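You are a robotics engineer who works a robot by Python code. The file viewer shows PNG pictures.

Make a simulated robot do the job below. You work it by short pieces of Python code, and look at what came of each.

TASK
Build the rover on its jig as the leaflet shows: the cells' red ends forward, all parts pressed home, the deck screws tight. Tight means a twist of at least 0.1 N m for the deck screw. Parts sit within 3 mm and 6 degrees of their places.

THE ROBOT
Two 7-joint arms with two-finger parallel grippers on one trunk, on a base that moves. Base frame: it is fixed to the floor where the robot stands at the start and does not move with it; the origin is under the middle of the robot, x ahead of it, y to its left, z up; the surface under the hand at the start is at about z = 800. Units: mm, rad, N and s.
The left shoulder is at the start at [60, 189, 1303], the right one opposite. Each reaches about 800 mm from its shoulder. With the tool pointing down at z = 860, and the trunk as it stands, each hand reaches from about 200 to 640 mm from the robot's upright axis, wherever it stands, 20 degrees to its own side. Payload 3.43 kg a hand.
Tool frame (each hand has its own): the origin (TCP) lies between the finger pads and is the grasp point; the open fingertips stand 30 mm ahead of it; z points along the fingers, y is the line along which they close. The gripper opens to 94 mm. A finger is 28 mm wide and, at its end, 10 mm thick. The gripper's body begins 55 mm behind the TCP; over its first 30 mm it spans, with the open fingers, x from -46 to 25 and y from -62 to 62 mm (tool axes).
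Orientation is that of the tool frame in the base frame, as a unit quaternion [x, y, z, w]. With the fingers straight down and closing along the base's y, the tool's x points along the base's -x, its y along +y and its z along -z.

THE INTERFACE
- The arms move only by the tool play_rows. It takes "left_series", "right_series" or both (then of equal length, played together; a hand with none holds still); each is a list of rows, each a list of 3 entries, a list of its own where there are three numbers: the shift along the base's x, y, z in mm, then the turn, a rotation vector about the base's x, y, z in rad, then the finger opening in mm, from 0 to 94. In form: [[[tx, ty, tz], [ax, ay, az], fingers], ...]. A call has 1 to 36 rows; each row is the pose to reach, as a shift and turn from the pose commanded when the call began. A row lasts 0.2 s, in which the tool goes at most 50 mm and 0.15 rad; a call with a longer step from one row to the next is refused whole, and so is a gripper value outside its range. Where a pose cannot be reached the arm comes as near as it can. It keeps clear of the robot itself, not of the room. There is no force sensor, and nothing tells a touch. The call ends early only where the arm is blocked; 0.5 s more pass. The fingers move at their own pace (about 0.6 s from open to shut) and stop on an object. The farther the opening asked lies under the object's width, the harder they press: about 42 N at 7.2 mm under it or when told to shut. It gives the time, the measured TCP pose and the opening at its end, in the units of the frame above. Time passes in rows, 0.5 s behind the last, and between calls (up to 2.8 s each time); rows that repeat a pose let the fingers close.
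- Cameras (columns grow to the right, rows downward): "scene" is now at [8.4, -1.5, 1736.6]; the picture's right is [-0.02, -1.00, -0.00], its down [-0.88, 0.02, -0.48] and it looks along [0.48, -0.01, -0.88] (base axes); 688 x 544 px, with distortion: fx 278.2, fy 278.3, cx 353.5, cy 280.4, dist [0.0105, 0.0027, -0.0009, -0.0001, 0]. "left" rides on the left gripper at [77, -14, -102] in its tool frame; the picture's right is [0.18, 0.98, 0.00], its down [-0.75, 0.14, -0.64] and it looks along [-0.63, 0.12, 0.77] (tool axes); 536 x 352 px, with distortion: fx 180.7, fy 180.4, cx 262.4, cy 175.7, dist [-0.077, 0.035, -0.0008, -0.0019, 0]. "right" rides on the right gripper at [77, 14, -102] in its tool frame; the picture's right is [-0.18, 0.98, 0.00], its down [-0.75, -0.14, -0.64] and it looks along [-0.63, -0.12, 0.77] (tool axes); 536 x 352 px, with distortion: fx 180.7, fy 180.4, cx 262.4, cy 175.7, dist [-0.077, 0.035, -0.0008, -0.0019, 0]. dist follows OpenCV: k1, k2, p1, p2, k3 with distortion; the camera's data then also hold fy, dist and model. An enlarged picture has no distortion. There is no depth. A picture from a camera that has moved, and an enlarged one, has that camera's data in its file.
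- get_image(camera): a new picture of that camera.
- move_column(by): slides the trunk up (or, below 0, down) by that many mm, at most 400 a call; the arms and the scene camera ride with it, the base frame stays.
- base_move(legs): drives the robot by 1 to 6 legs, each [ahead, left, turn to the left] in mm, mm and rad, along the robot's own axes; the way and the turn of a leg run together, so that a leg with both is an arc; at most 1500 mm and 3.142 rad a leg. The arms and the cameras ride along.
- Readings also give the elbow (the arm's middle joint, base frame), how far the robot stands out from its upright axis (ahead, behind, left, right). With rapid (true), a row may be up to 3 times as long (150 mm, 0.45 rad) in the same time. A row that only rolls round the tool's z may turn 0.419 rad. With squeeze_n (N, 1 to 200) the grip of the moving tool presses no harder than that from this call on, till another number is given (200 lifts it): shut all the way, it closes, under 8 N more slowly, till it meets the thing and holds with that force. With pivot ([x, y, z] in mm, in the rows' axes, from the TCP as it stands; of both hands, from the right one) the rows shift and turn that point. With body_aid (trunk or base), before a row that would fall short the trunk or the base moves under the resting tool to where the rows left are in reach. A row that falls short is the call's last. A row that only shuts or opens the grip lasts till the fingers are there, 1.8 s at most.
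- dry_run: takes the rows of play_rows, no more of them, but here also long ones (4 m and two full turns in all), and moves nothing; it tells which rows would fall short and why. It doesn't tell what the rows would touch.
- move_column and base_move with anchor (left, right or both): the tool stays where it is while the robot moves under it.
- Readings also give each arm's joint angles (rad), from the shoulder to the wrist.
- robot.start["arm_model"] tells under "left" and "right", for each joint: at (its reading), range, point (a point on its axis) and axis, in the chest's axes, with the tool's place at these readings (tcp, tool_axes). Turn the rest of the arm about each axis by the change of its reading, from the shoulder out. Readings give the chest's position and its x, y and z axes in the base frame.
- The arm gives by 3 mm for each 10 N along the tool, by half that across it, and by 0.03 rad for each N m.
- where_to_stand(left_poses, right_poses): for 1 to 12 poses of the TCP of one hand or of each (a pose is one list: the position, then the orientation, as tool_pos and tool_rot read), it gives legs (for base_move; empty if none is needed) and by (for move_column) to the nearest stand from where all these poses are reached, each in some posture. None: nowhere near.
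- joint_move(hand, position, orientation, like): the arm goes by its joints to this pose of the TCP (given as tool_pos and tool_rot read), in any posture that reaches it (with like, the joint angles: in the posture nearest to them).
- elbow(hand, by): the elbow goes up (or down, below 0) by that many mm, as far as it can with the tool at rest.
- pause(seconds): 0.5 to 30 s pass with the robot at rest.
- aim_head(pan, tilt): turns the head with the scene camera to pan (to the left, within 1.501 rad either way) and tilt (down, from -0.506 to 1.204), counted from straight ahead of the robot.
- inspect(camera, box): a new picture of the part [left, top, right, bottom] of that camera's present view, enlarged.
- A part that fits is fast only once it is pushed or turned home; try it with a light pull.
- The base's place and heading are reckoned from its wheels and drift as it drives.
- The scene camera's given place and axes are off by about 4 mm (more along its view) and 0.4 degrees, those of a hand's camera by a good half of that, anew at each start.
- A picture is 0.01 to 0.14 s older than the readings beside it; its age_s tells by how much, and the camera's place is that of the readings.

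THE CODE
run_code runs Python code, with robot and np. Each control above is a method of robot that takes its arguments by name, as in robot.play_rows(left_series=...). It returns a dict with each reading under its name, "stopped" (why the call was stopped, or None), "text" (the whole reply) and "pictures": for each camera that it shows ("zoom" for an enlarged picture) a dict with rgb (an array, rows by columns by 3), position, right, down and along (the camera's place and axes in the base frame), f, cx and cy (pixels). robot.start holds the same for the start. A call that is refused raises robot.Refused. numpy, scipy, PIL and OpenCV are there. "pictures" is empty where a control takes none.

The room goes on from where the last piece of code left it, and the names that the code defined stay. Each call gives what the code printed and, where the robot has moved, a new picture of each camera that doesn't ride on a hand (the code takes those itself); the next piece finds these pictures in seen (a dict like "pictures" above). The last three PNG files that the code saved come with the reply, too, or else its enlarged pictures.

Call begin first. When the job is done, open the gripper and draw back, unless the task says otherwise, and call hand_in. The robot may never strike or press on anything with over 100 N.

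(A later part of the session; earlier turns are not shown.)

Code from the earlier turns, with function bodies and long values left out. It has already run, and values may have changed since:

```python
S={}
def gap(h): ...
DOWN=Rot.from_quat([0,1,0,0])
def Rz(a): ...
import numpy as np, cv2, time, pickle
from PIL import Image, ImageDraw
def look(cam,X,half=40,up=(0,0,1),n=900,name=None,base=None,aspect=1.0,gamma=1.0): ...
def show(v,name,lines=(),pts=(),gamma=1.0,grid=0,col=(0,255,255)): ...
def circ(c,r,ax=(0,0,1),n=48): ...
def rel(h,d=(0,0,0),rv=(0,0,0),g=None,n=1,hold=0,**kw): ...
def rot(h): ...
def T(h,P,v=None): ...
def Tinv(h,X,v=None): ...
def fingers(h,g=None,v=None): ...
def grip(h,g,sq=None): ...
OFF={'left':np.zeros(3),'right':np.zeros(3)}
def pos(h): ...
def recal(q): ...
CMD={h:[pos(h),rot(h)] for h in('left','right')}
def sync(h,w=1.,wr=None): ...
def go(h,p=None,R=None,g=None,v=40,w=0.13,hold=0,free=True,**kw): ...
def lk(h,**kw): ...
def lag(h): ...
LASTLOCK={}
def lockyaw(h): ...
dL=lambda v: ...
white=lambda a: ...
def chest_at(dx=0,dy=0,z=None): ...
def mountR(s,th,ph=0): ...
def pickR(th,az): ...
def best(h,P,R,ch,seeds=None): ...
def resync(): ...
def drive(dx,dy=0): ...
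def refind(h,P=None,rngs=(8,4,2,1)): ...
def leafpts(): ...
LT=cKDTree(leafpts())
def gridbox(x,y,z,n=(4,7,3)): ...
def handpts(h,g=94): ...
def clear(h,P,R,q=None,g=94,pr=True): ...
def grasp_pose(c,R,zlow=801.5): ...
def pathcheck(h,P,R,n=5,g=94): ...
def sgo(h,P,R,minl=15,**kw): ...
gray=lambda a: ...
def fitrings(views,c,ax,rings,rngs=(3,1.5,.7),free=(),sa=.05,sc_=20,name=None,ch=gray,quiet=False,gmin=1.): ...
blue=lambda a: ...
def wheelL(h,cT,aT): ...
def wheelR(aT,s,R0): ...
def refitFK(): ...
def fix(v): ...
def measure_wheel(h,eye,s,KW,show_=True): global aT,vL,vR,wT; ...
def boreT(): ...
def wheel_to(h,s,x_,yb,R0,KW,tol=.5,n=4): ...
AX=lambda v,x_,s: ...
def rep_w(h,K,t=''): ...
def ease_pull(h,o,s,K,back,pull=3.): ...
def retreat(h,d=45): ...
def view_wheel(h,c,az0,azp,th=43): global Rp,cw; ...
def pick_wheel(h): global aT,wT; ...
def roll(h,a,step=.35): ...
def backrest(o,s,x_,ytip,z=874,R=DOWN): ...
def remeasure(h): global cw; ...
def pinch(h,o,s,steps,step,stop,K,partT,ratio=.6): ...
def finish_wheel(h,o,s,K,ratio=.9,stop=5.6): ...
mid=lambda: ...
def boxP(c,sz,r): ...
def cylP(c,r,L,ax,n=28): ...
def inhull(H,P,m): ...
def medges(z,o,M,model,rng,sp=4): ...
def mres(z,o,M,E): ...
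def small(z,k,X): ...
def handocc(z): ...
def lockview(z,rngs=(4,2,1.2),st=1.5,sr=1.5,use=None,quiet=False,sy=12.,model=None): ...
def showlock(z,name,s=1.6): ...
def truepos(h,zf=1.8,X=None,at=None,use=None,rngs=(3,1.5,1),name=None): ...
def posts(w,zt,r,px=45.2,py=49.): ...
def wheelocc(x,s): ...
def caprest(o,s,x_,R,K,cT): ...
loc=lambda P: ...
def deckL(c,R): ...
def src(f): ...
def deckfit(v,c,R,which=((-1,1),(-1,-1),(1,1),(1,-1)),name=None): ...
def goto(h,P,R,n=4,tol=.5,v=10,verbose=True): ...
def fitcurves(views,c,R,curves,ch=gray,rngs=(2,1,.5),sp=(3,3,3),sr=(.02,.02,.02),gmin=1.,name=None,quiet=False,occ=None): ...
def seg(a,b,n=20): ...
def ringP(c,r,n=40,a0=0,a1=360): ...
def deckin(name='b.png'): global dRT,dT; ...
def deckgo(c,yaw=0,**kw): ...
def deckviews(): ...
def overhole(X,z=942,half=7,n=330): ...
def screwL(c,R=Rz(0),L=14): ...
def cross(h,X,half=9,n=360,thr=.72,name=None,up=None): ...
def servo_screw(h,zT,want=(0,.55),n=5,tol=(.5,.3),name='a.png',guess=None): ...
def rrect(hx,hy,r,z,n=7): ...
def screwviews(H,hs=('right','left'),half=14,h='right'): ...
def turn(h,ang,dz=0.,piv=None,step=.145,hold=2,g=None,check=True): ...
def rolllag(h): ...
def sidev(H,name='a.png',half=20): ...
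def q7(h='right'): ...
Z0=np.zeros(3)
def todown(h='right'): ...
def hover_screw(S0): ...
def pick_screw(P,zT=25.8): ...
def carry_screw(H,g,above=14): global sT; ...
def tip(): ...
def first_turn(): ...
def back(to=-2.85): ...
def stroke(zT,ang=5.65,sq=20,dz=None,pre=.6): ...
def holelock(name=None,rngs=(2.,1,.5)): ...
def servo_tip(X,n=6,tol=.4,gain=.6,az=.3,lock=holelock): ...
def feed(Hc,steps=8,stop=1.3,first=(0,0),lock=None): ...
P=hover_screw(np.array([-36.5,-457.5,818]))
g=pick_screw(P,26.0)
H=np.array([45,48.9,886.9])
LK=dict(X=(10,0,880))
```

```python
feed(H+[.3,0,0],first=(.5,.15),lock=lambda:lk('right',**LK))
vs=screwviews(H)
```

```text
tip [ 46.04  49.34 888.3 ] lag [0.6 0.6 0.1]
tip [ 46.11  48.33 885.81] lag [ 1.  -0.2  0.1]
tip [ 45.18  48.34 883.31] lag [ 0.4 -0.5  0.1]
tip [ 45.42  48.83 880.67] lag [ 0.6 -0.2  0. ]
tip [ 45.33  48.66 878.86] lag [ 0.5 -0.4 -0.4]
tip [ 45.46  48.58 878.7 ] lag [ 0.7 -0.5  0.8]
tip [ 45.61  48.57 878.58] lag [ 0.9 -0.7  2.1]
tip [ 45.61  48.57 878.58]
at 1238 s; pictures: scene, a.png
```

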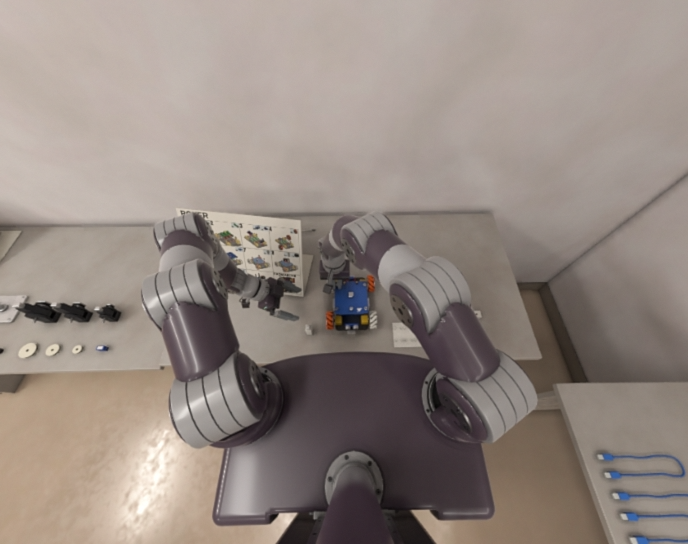

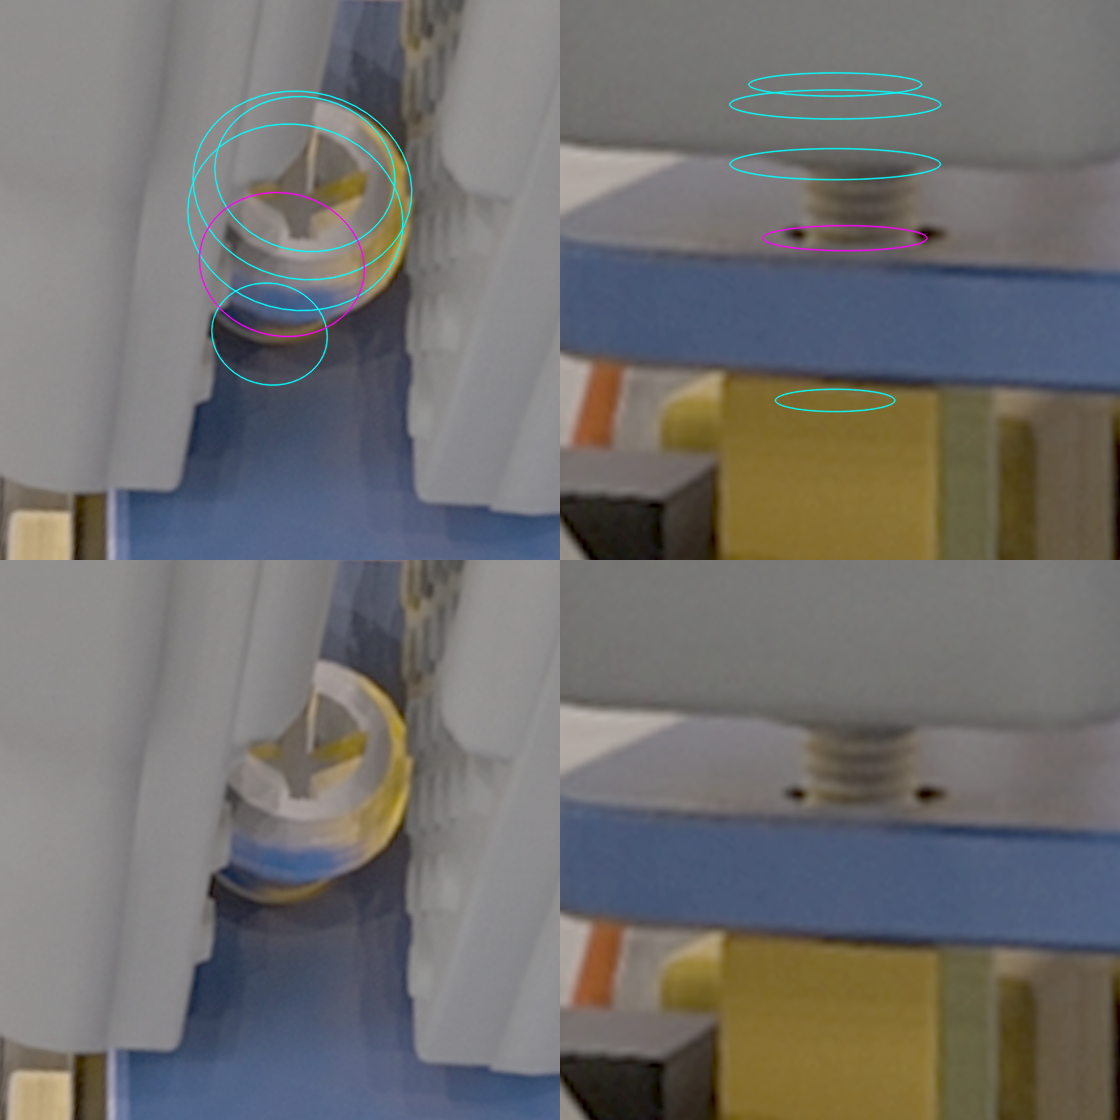

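```python
hp=handpts('right',15)
print({k:(round(np.hypot(p[:,0],p[:,1]).max()),round(p[:,2].min()),round(p[:,2].max())) for k,p in hp.items()})
from scipy.spatial import cKDTree
LH=cKDTree(np.vstack([T('left',p) for p in handpts('left',94).values()]))
for a in range(0,360,30):
    R=Rz(a)*DOWN;W_=np.vstack([pos('right')+R.apply(p) for p in hp.values()]);print(a,round(LT.query(W_)[0].min()),round(LH.query(W_)[0].min()),end=' | ')
```

```text
{'fing': (27, -55, 30), 'body': (79, -125, -55), 'cam': (106, -125, -82)}
0 70 94 | 30 88 81 | 60 101 86 | 90 76 110 | 120 73 95 | 150 83 79 | 180 83 94 | 210 63 90 | 240 54 87 | 270 69 62 | 300 80 59 | 330 83 80 |
at 1238 s; pictures: none, as the robot has not moved
```

```python
first_turn()
back()
stroke(27.0)
back()
stroke(27.0)
def headview(name='a.png'):
    b=look('left',H+[0,0,2],14,n=700,aspect=.6);show(b,name,gamma=.55)
q0=q7();yaw=(CMD['right'][1]*DOWN.inv()).as_rotvec()[2];print(yaw)
turn('right',yaw+np.pi/2+.3,0,piv=Z0,hold=3);print(q7())
headview()
```

```text
q7 2.789 9.7 [1.81 0.73 1.25] [-9.9 -1.5  1. ]
grip right 15 -> 15.6
screw in tool [-1.58  1.81 27.  ] [5.3 4.8]
screw in tool [-0.37  0.93 27.  ] [5.2 4.8]
grip right 0 -> 9.6
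q7 2.801 gap 9.6 9.9 moved [1.48 0.61 0.42] lag [ 1.27  1.43 -0.23] [-1.6 -4.  -0.2]
grip right 15 -> 14.9
screw in tool [ 0.23  0.93 27.  ] [6.4 5.4]
grip right 0 -> 9.8
q7 2.812 gap 9.8 9.8 moved [ 0.34  0.32 -1.81] lag [ 0.65  0.96 -0.98] [-3.9 -3.7 -7.8]
grip right 15 -> 14.9
-2.2739273147109587
2.402
at 1289 s; pictures: scene, b.png, a.png
```

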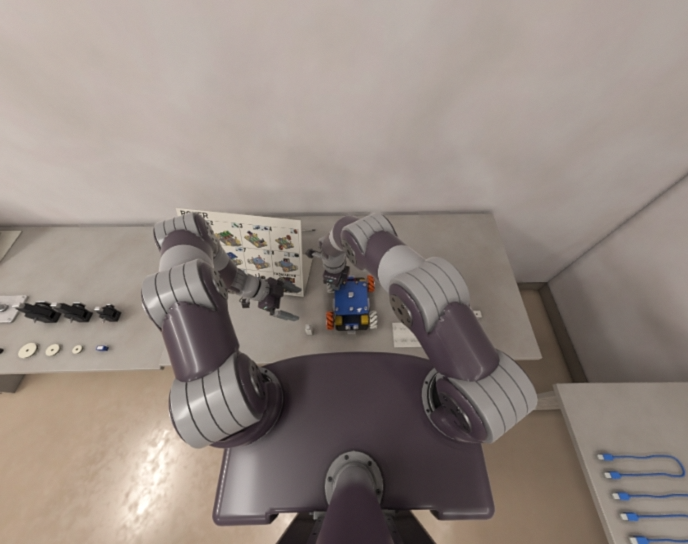

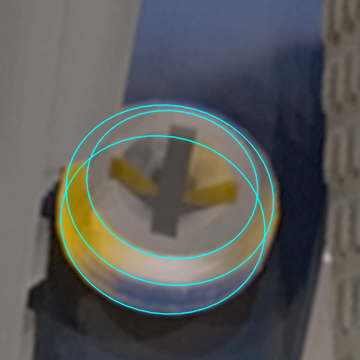

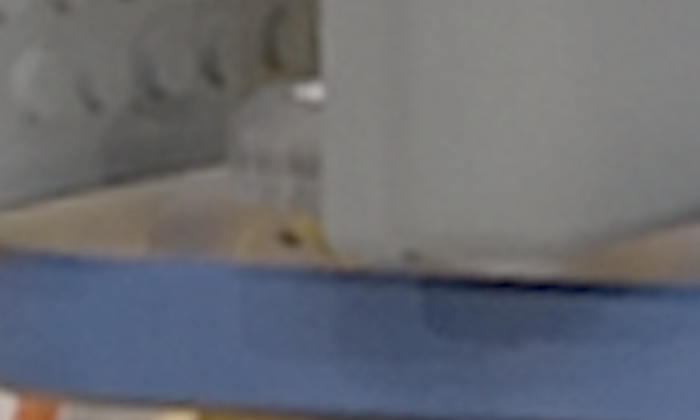

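```python
turn('right',-.6,0,piv=Z0,hold=3)
b=look('left',H+[0,0,2],16,n=900,aspect=.5);show(b,'a.png',gamma=.55)
print(T('right',[0,0,30]).round(2))
```

```text
[ 45.75  48.86 887.81]
at 1291 s; pictures: scene, a.png
```

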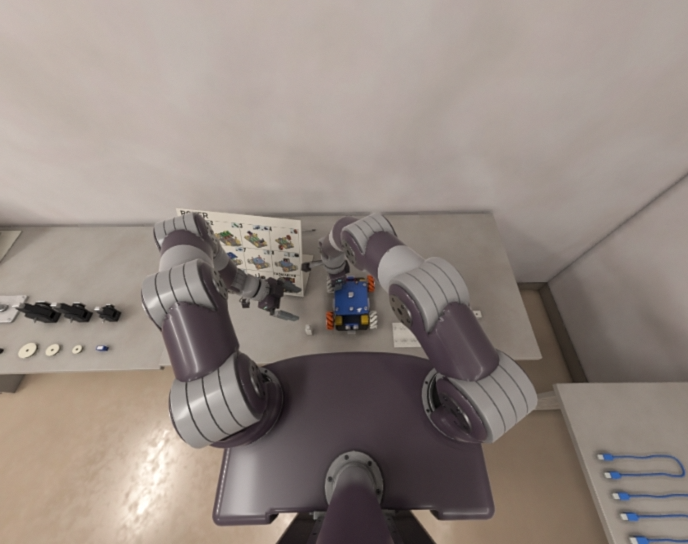

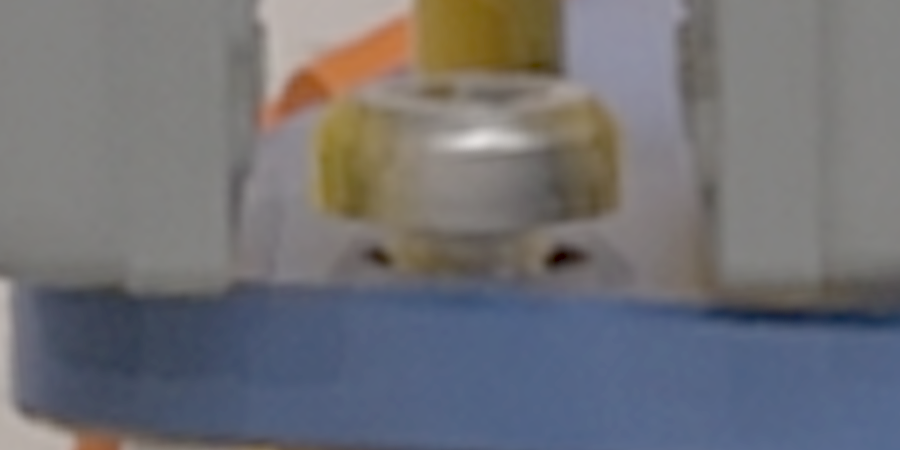

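```python
rel('right',(0,0,1.0),hold=1)
back()
stroke(26.0,pre=.3)
def sideyaw():
    cam=T('left',[77,-14,-102]);a=np.arctan2(cam[1]-H[1],cam[0]-H[0])   # tool x should point at the left camera
    x=CMD['right'][1].apply([1,0,0]);d=(np.arctan2(x[1],x[0])-a+np.pi/2)%np.pi-np.pi/2
    if q7()+d>2.9: d-=np.pi
    if q7()+d<-2.9: d+=np.pi
    turn('right',d,0,piv=Z0,hold=3)
def headview(name='a.png'):
    sideyaw();b=look('left',H+[0,0,2],16,n=900,aspect=.5);show(b,name,gamma=.55);print('tips',T('right',[0,0,30]).round(2))
headview()
```

```text
screw in tool [ 2.42  1.   25.99] [4.  5.2]
screw in tool [ 0.52  0.69 25.99] [5.9 5.4]
grip right 0 -> 8.8
q7 2.791 gap 8.8 8.9 moved [ 1.2   1.96 -2.7 ] lag [ 0.41  1.81 -1.44] [-3.2  2.  -4.9]
grip right 15 -> 15.3
tips [ 47.07  50.04 886.8 ]
at 1313 s; pictures: scene, b.png, a.png
```

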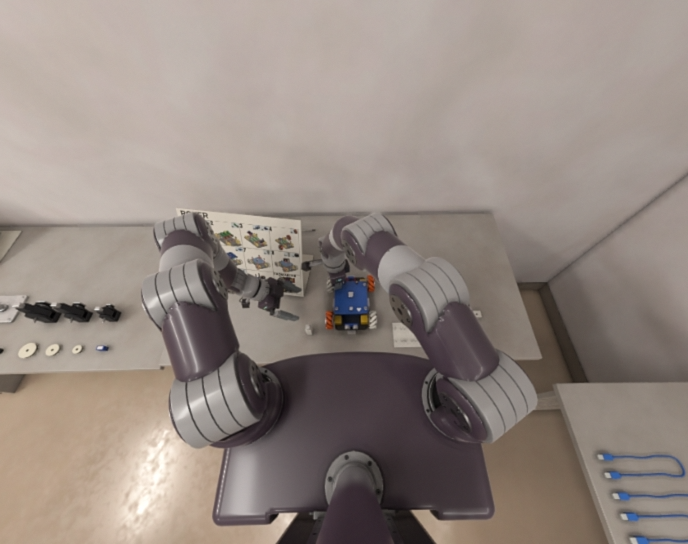

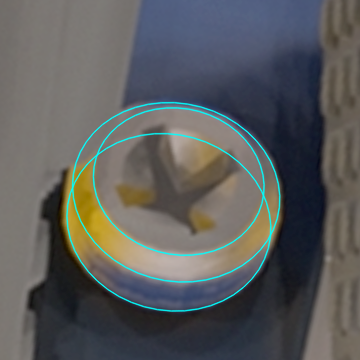

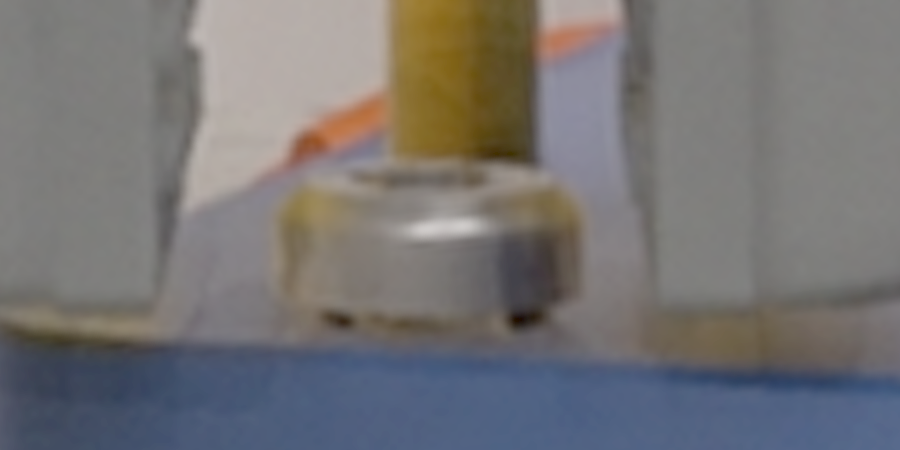

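```python
LK=dict(X=(10,0,880))
lk('right',rngs=(5,3,1.5,1),name='b.png',**LK);print(T('right',[0,.5,30]).round(2),LASTLOCK['right']['lockq'],lockyaw('right').round(1),S['chest position'])
lk('left',rngs=(5,3,1.5,1),**LK);print(OFF)
back()
lk('right',rngs=(5,3,1.5,1),name='c.png',**LK);print(T('right',[0,.5,30]).round(2),LASTLOCK['right']['lockq'],lockyaw('right').round(1),S['chest position'])
lk('left',rngs=(5,3,1.5,1),**LK);print(OFF)
b=look('left',H+[0,0,2],24,n=900,aspect=.5);show(b,'a.png',fingers('right')+[circ(H,5.4)],gamma=.55)
```

```text
[ 46.52  47.65 888.69] (113, 0.21) [  0.2   0.2 -11.6] [73.8, -121.9, 1327.5]
{'left': array([-0.732,  2.108,  0.121]), 'right': array([ 0.333, -2.582, -0.548])}
[ 45.33  49.35 890.06] (96, 0.3) [-0.3 -0.1 -6.4] [73.8, -122.0, 1327.5]
{'left': array([-0.7  ,  1.026, -0.046]), 'right': array([-1.085, -0.27 ,  0.933])}
at 1321 s; pictures: scene, b.png, c.png, a.png
```

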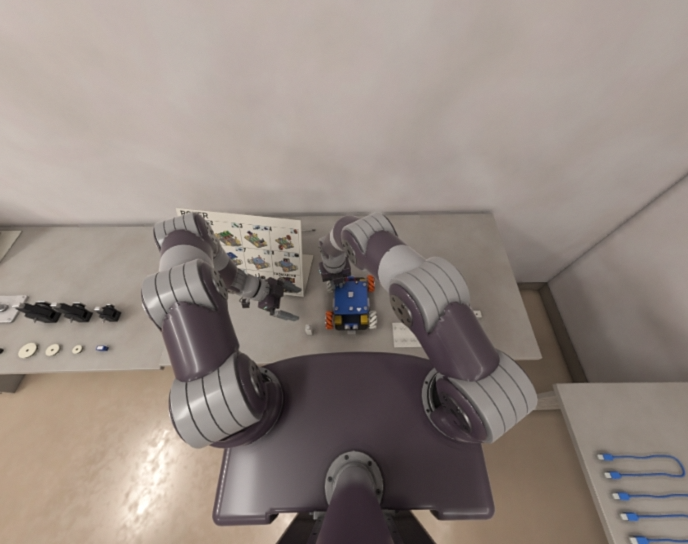

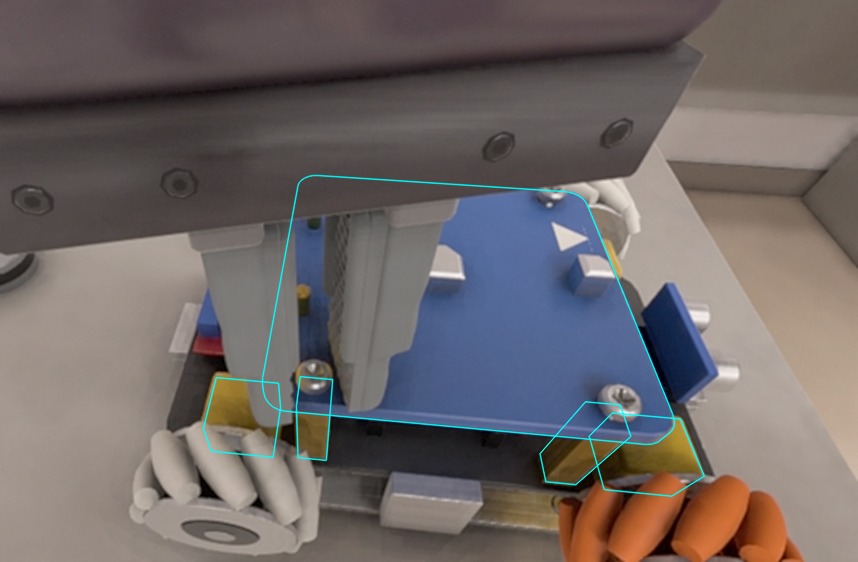

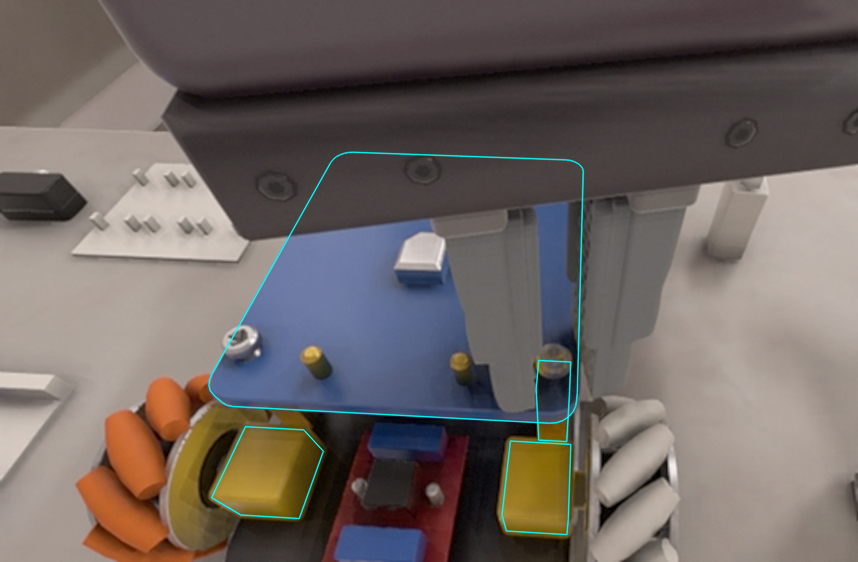

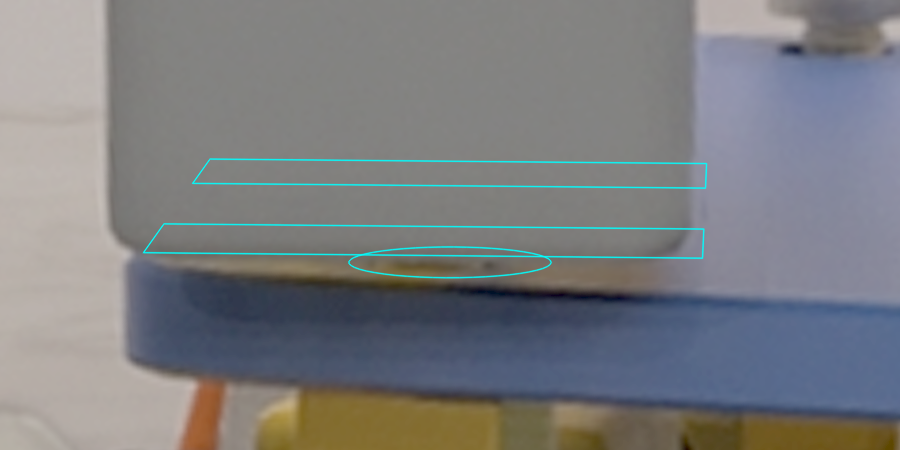

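```python
def tipsz(): return T('right',[0,.5,30])[2]
def set_height(hgt,n=3,tol=.45):
    for i in range(n):
        lk('right',rngs=(4,2,1),**LK);e=886.9+hgt-tipsz();print('tips over deck %.1f'%(tipsz()-886.9),LASTLOCK['right']['lockq'])
        if abs(e)<tol or i==n-1: break
        rel('right',(0,0,np.clip(e*.85,-2.5,2.5)),hold=3)
def headimg(zT=26.5,n=220): return show(look('right',T('right',[0,.55,zT]),7,up=rot('right').apply([-1,0,0]),n=n),None,gamma=.6)
def camyaw():
    truepos('right',rngs=(3,1.5,1),**LK);return lockyaw('right')[2]
set_height(1.5)
g=servo_screw('right',26.5,n=3,tol=(.9,.6),name='b.png')
grip('right',0,sq=200);ims=[headimg()];print(gap('right'),rolllag('right').round(1))
for a in (3.2,.6,.45,.45,.45,.45):
    turn('right',a,-a/6.283 if len(ims)<4 else 0,piv=Z0,hold=2);ims.append(headimg());print(round(q7(),3),gap('right'),rolllag('right').round(1),lag('right').round(1))
    if rolllag('right')[2]>40: break
Image.fromarray(np.hstack(ims)).save('a.png')
```

```text
tips over deck 3.2 (105, 0.28)
tips over deck 1.3 (109, 0.27)
screw in tool [-0.74  0.78 26.5 ] [5.8 4.9]
grip right 0 -> 9.5
9.5 [-7.9 -2.7  0.3]
0.353 9.4 [-1.9  5.5  2. ] [-3.6  1.1  1.9]
0.956 9.4 [ 1.2 -2.7  0.9] [-2.4  2.6  3.4]
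1.398 9.4 [-0.2 -0.2  0. ] [-2.9  1.4  2.5]
1.836 9.4 [ 3.3 -1.3  1.2] [-2.2  1.5  2.5]
2.29 9.2 [ 0.7 -2.6 -2.7] [-0.5  1.2  3.8]
2.74 9.3 [-2.  -2.8 -3.6] [-0.4  0.7  3.4]
at 1334 s; pictures: scene, b.png, a.png
```

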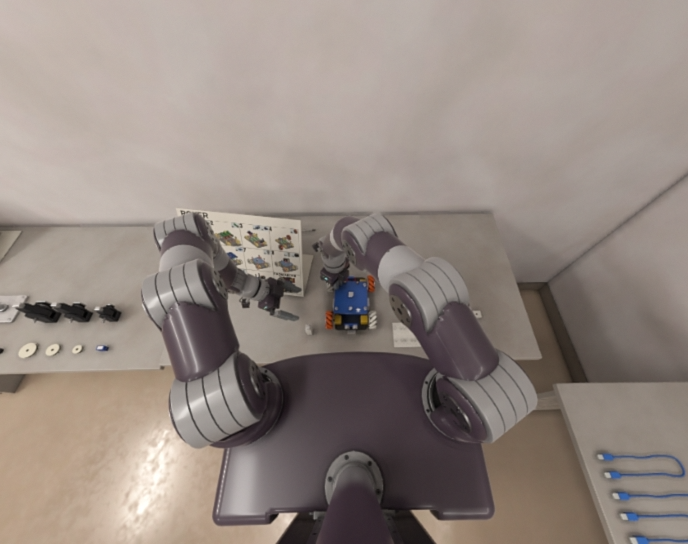

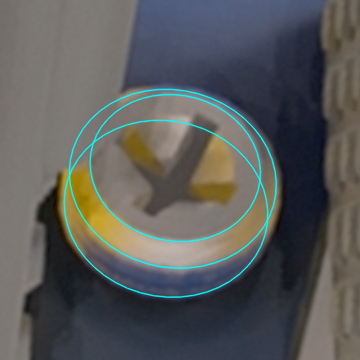

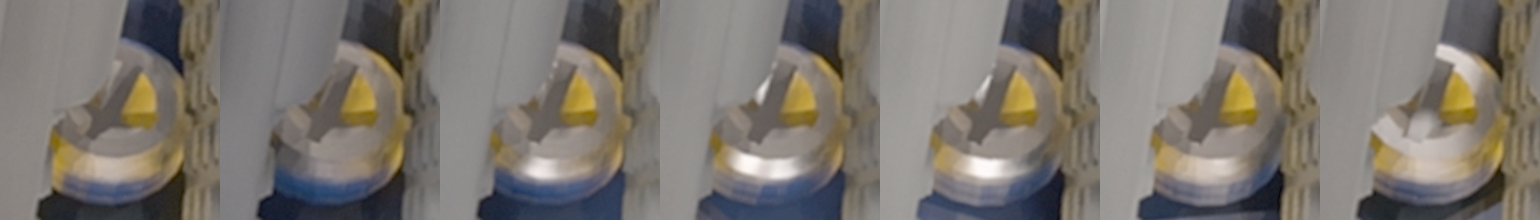

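```python
grip('right',15)
headview('c.png')
back()
set_height(1.0)
g=servo_screw('right',26.8,n=3,tol=(.9,.6),name=None)
grip('right',0,sq=200);ims=[headimg()];print(gap('right'),rolllag('right').round(1),'chassis yaw',camyaw().round(1))
for a in (.2,.2,.2,.2,.3,.3):
    turn('right',a,0,piv=Z0,hold=2);ims.append(headimg());print(round(q7(),3),gap('right'),rolllag('right').round(1),lag('right').round(1),camyaw().round(1))
    if rolllag('right')[2]>40: break
Image.fromarray(np.hstack(ims)).save('a.png')
```

```text
grip right 15 -> 15.4
tips [ 45.47  48.87 889.84]
tips over deck 1.1 (96, 0.42)
screw in tool [-0.18  1.71 26.8 ] [6.2 5.6]
screw in tool [ 0.1   0.66 26.8 ] [6.  5.4]
grip right 0 -> 9.4
9.4 [-2.5  2.4 -0.6] chassis yaw 3.3
-2.672 9.4 [-4.5  6.7  2.3] [-4.   2.1  1.1] -1.1
-2.459 9.4 [-4.8 -1.4 -1. ] [-2.7  3.   2.5] 0.5
-2.265 9.3 [-7.   5.3  1.4] [-2.8  2.4  2. ] 0.7
-2.065 9.3 [-3.2  3.6 -0.4] [-2.5  2.3  2.2] 9.5
-1.754 9.3 [-5.7 -1.   1.9] [-2.5  2.8  2.3] 12.6
-1.461 8.8 [-1.4  5.  -1.1] [-1.8  2.1  0.4] 30.0
at 1352 s; pictures: scene, c.png, a.png
```

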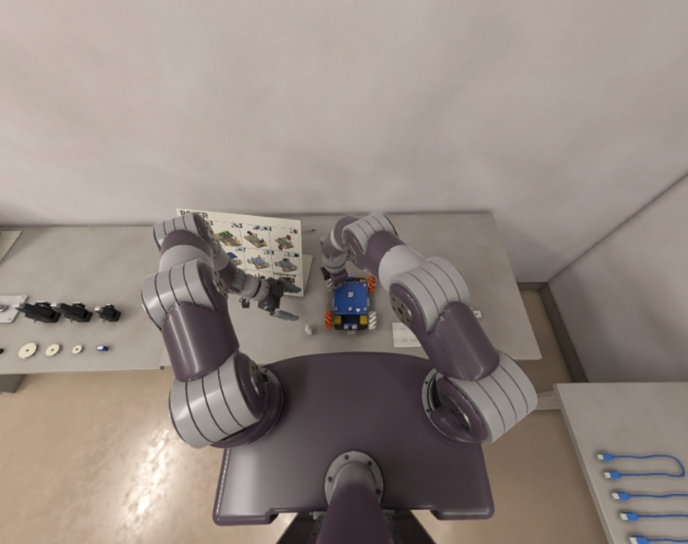

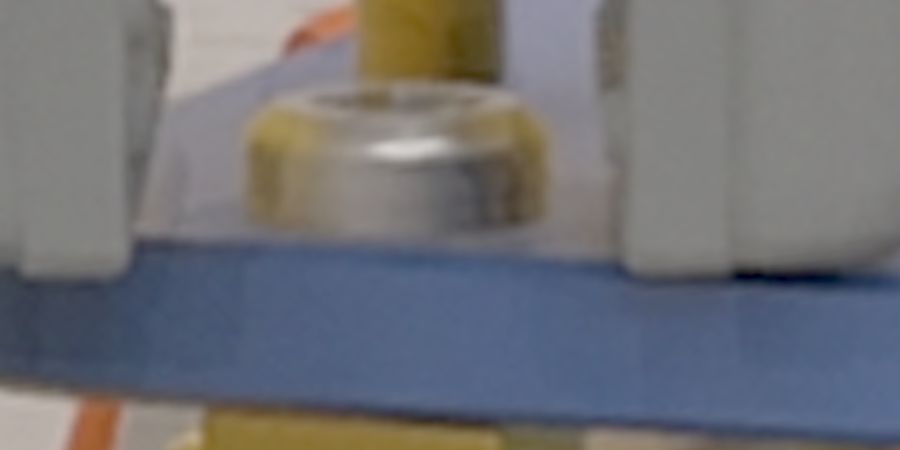

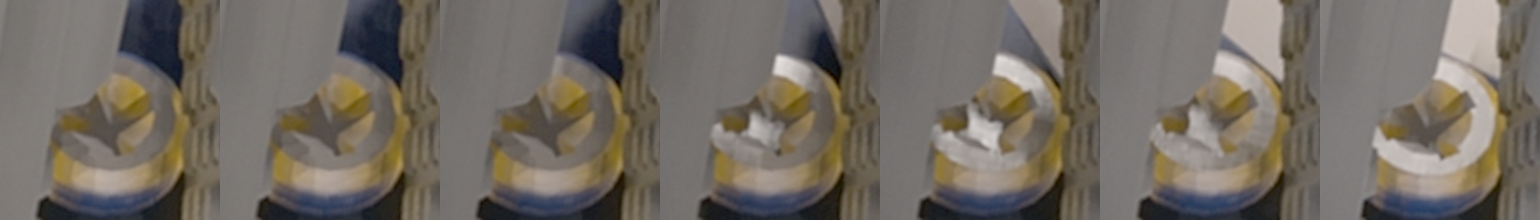

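```python
ims=[headimg()]
for a in (.15,.15,.15,.2):
    turn('right',a,0,piv=Z0,hold=2);ims.append(headimg());y=camyaw();print(round(q7(),3),gap('right'),rolllag('right').round(1),lag('right').round(1),y.round(1),LASTLOCK['right']['lockq'])
    if rolllag('right')[2]>40 or y>50: break
Image.fromarray(np.hstack(ims)).save('a.png')
lk('left',rngs=(5,3,1.5,1),name='c.png',**LK);print(OFF['left'].round(1),lockyaw('left').round(1))
b=look('left',(0,40,865),120,n=1100,aspect=.5);show(b,'b.png',gamma=.55)
```

```text
-1.304 8.8 [-2.2  1.2 -0. ] [-2.7  2.1  0.1] 29.1 (154, 0.42)
-1.154 8.8 [-1.7  2.5 -0. ] [-2.5  2.2  0.2] 28.2 (183, 0.43)
-1.007 8.9 [-0.9  7.2 -0.4] [-2.9  2.3  0.2] 33.1 (186, 0.35)
-0.806 8.9 [-0.7  4.2  0.2] [-4.1  1.7  2.1] 36.1 (166, 0.21)
[ 0.7  0.8 -1.2] [ 0.3  0.1 30.5]
at 1356 s; pictures: scene, a.png, c.png, b.png
```

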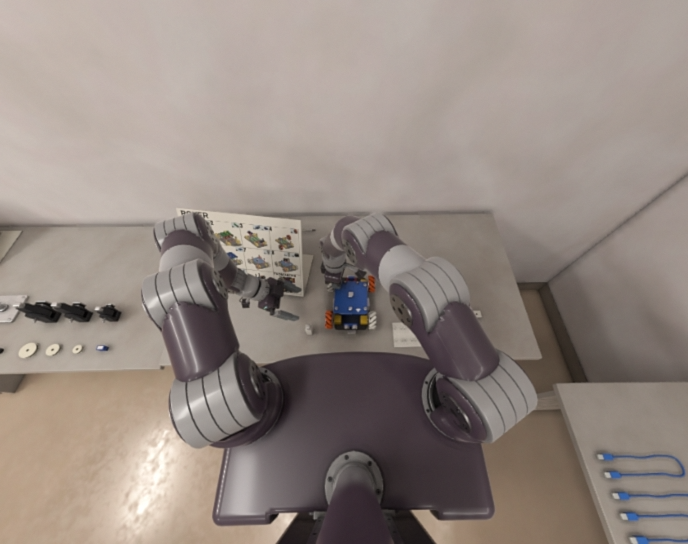

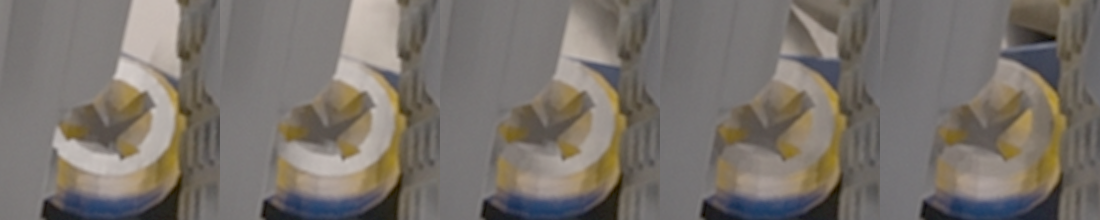

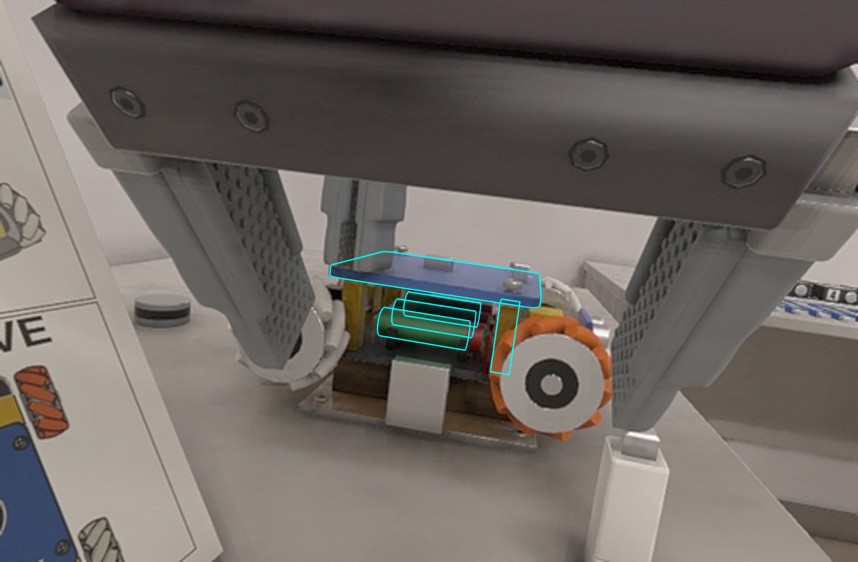

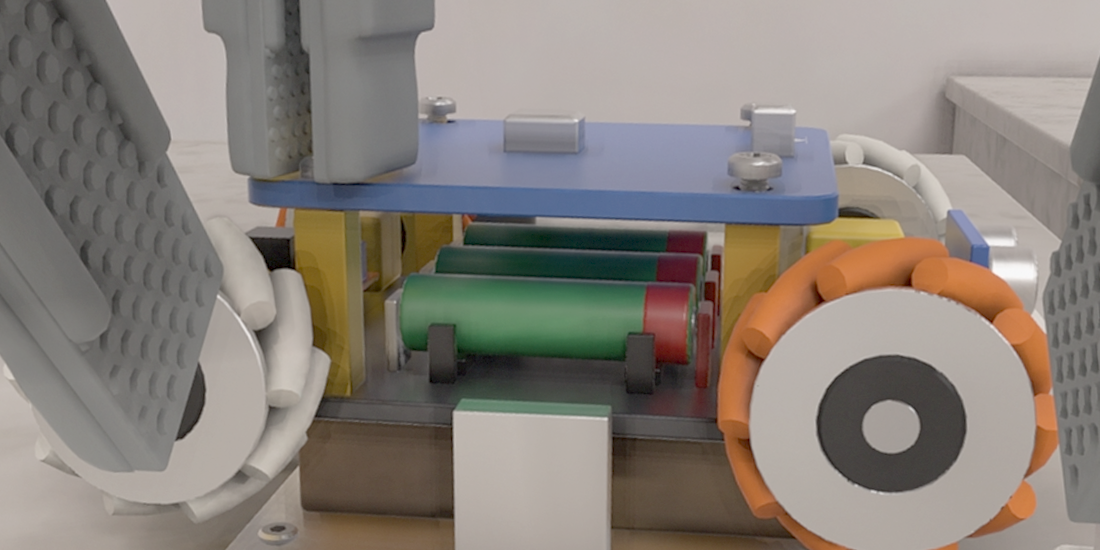

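```python
ims=[headimg()]
for a in (.4,)*6:
    turn('right',a,0,piv=Z0,hold=2);ims.append(headimg());print(round(q7(),3),gap('right'),rolllag('right').round(1),lag('right').round(1))
    if rolllag('right')[2]>25: break
Image.fromarray(np.hstack(ims)).save('a.png')
lk('left',rngs=(5,3,1.5,1),**LK);print(OFF['left'].round(1),lockyaw('left').round(1))
b=look('left',H+[0,0,2],24,n=900,aspect=.5);show(b,'b.png',gamma=.55)
```

```text
-0.396 9.2 [-1.9  3.9 -0.9] [-2.8  2.1  1.4]
0.003 8.9 [1.6 0.9 0.1] [-1.7  2.4  1.4]
0.414 9.3 [-1.4 -3.9  1.5] [-2.4  2.4  2.7]
0.803 8.9 [0.5 0.4 0.1] [-3.5  2.2  2. ]
1.204 9.1 [ 0.4 -3.7  1. ] [-4.1  3.1  2.2]
1.59 8.7 [-0.4  0.4  4.5] [-2.4  3.6  2. ]
[-1.1  0.4 -0.5] [-0.2  0.  32.1]
at 1363 s; pictures: scene, a.png, b.png
```

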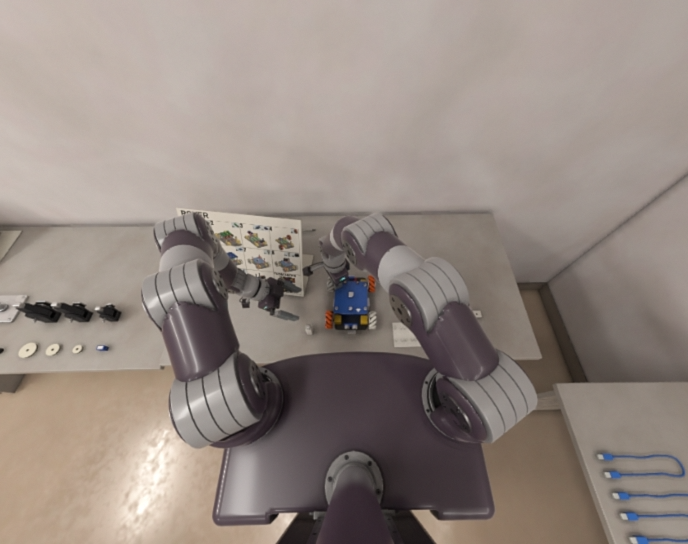

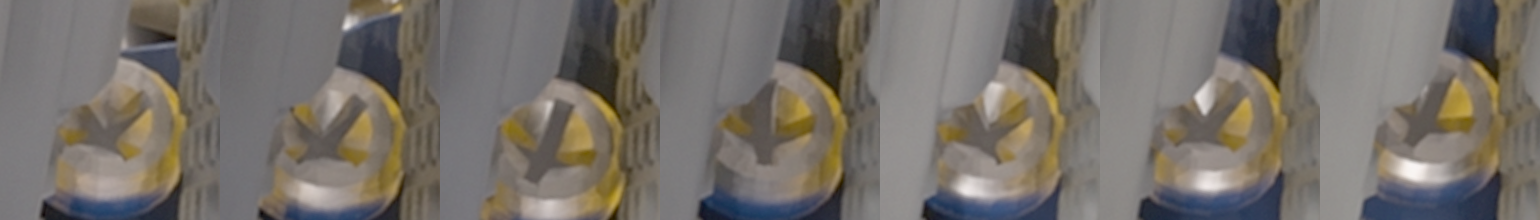

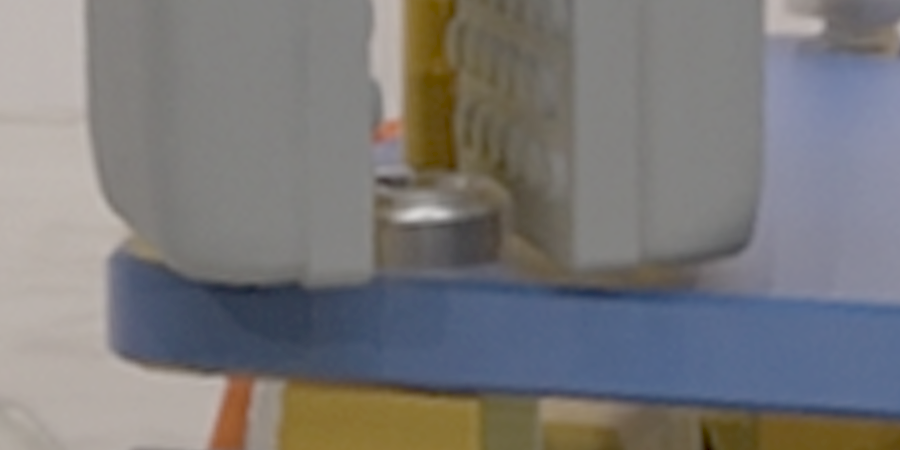

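```python
grip('right',15)
rel('right',(0,0,30),n=3);todown()
def goto_screw(Hn,hgt,top,j7=None):
    global H,LK
    H=np.array(Hn,float);LK=dict(X=(10 if H[0]>0 else -20,0,880))
    go('right',[H[0],H[1],940],DOWN,g=16,v=25,hold=3)
    lk('right',rngs=(6,3,1.5,1),**LK);sync('right',1)
    if j7 is not None: roll('right',j7-q7())
    R=CMD['right'][1]
    go('right',[H[0],H[1],886.9+top+3+30],None,v=8,hold=4)
    P,v=cross('right',H+[0,0,top],name='b.png');g=Tinv('right',P);print('screw in tool',g.round(2),'OFF',OFF['right'].round(1))
    e=rot('right').apply([g[0],g[1]-.55,0]);assert np.hypot(*e[:2])<4
    rel('right',(e[0],e[1],0),hold=3)
    P,v=cross('right',T('right',[0,.55,g[2]]),name='b.png');g=Tinv('right',P);print('screw in tool',g.round(2))
    e=rot('right').apply([g[0],g[1]-.55,0]);assert abs(g[1]-.55)<1.6
    rel('right',(e[0]*.6,e[1]*.6,hgt-top-3+.8),n=2,hold=3)
    set_height(hgt)
goto_screw([-45,48.9,886.9],3.0,6.5,j7=2.2)
lk('left',rngs=(5,3,1.5,1),**LK)
b=look('left',H+[0,0,2],16,n=900,aspect=.5);show(b,'a.png',gamma=.55)
```

```text
grip right 15 -> 14.9
roll -1.06
screw in tool [ 0.17  0.27 33.39] OFF [-1.8 -2.2  0.2]
screw in tool [-0.95 -0.28 33.39]
tips over deck 2.9 (103, 0.22)
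at 1372 s; pictures: scene, b.png, a.png
```

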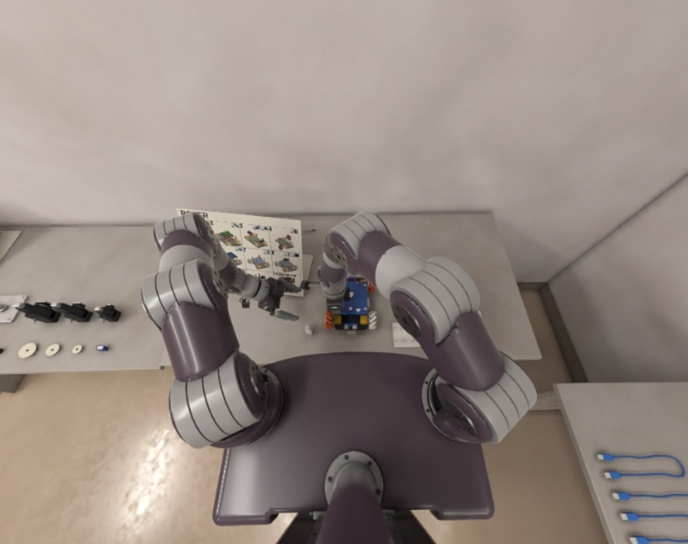

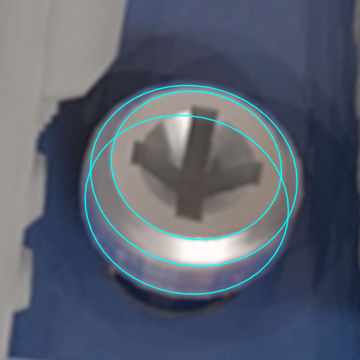

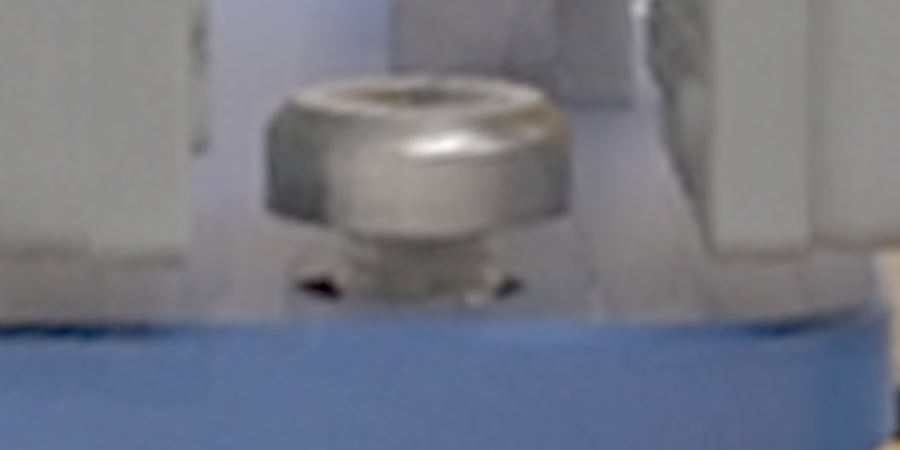

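```python
grip('right',0,sq=200);sync('right',1)
def sv(): return show(look('left',H+[0,0,2],13,n=440,aspect=.6),None,gamma=.55)
ims=[sv()];p0=pos('right')
for i in range(5):
    rel('right',(0,0,-2.4),hold=1);ims.append(sv());print(i,gap('right'),'moved',(pos('right')-p0).round(2),'lag',lag('right').round(2))
    if (pos('right')-p0)[2]<-2.8: break
l=lag('right')[2];rel('right',(0,0,l),n=3,hold=1);print((pos('right')-p0).round(2))
while len(ims)<6: ims.append(ims[-1]*0)
Image.fromarray(np.vstack([np.hstack(ims[:3]),np.hstack(ims[3:])])).save('a.png')
```

```text
grip right 0 -> 9.5
0 9.5 moved [-0.24 -0.74  0.11] lag [-0.24 -0.74  2.51]
1 9.5 moved [-1.67 -1.26 -0.24] lag [-1.67 -1.26  4.56]
2 9.5 moved [-2.47 -1.1  -0.31] lag [-2.47 -1.1   6.89]
3 9.5 moved [-0.64  0.56 -1.07] lag [-0.64  0.56  8.53]
4 9.5 moved [-1.28  1.06 -2.16] lag [-1.28  1.06  9.84]
[-0.54  0.22 -1.77]
at 1377 s; pictures: scene, a.png
```

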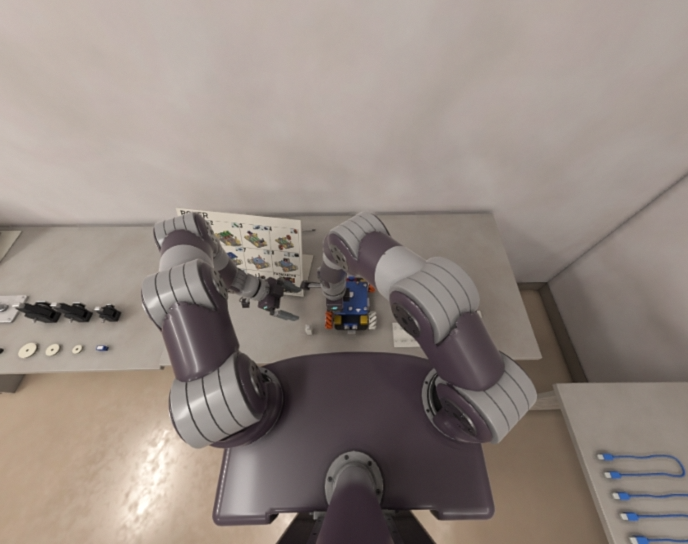

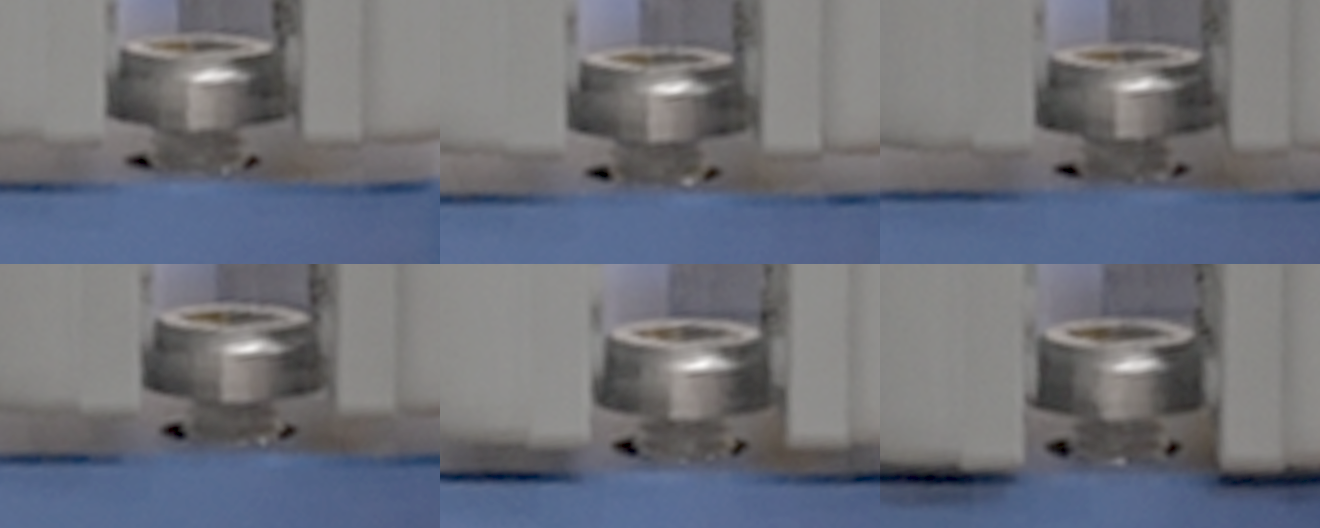

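```python
grip('right',15)
def run_down(gap0,nmax=4):
    g_=gap0
    for k in range(nmax):
        if k or q7()>-2.7: back()
        hgt=max(g_+.3,1.1);set_height(hgt);zT=30-(g_+4.2-hgt)
        servo_screw('right',zT,n=3,tol=(.9,.6),name=None)
        grip('right',0,sq=200);sync('right',1);ims=[headimg()]
        if g_>1.2:
            turn('right',5.65,-.9,piv=Z0);ims.append(headimg());g_-=.9
            print('stroke',k,'gap left ~%.1f'%g_,gap('right'),rolllag('right').round(1),lag('right').round(1));grip('right',15)
        else:
            for i in range(6):
                turn('right',5.65/6,-.15 if g_>0 else 0,piv=Z0);g_-=.15;ims.append(headimg());print(round(q7(),2),gap('right'),rolllag('right').round(1),lag('right').round(1))
            grip('right',15);Image.fromarray(np.hstack(ims)).save('abc'[k%3]+'.png')
            if g_<-.35: break
    return g_
rel('right',(0,0,2),hold=1)
print(run_down(2.6,nmax=3))
headview('a.png')
```

```text
grip right 15 -> 15.7
tips over deck 1.8 (140, 0.1)
tips over deck 2.9 (138, 0.08)
screw in tool [ 1.52 -0.45 26.11] [4.2 4.4]
screw in tool [ 1.25  0.57 26.11] [4.8 4.6]
screw in tool [-0.95  0.5  26.11] [5.6 4.8]
grip right 0 -> 9.1
stroke 0 gap left ~1.7 9.1 [ 5.8 10.   0.2] [-1.4 -0.3  0.7]
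grip right 15 -> 14.5
tips over deck 2.6 (135, 0.11)
tips over deck 1.7 (139, 0.14)
screw in tool [-0.55  0.58 26.1 ] [5.6 5.4]
grip right 0 -> 9.6
stroke 1 gap left ~0.8 9.5 [ 3.3  3.2 -6.2] [-0.1  2.   0.9]
grip right 15 -> 15.2
tips over deck 1.1 (137, 0.13)
screw in tool [-0.03  0.6  26.1 ] [4.9 4.6]
grip right 0 -> 9.2
-1.88 9.2 [-1.7  3.8 -5. ] [ 0.4 -0.7 -0.9]
-0.93 9.2 [-0.2 -2.  -6.6] [ 1.  -0.4 -0.3]
-0.02 9.2 [-1.4 -0.1  1. ] [-0.4 -1.1 -1.7]
0.9 9.3 [ 0.2  1.2 -5.3] [-0.2 -0.7 -1.3]
1.83 9.2 [ 1.9  1.7 -4.1] [-1.7 -0.7 -0.6]
2.79 9.2 [-1.9  4.1 -3.2] [-0.5  0.1 -0.3]
grip right 15 -> 15.4
-0.0999999999999999
tips [-44.54  47.7  889.33]
at 1444 s; pictures: scene, c.png, a.png
```

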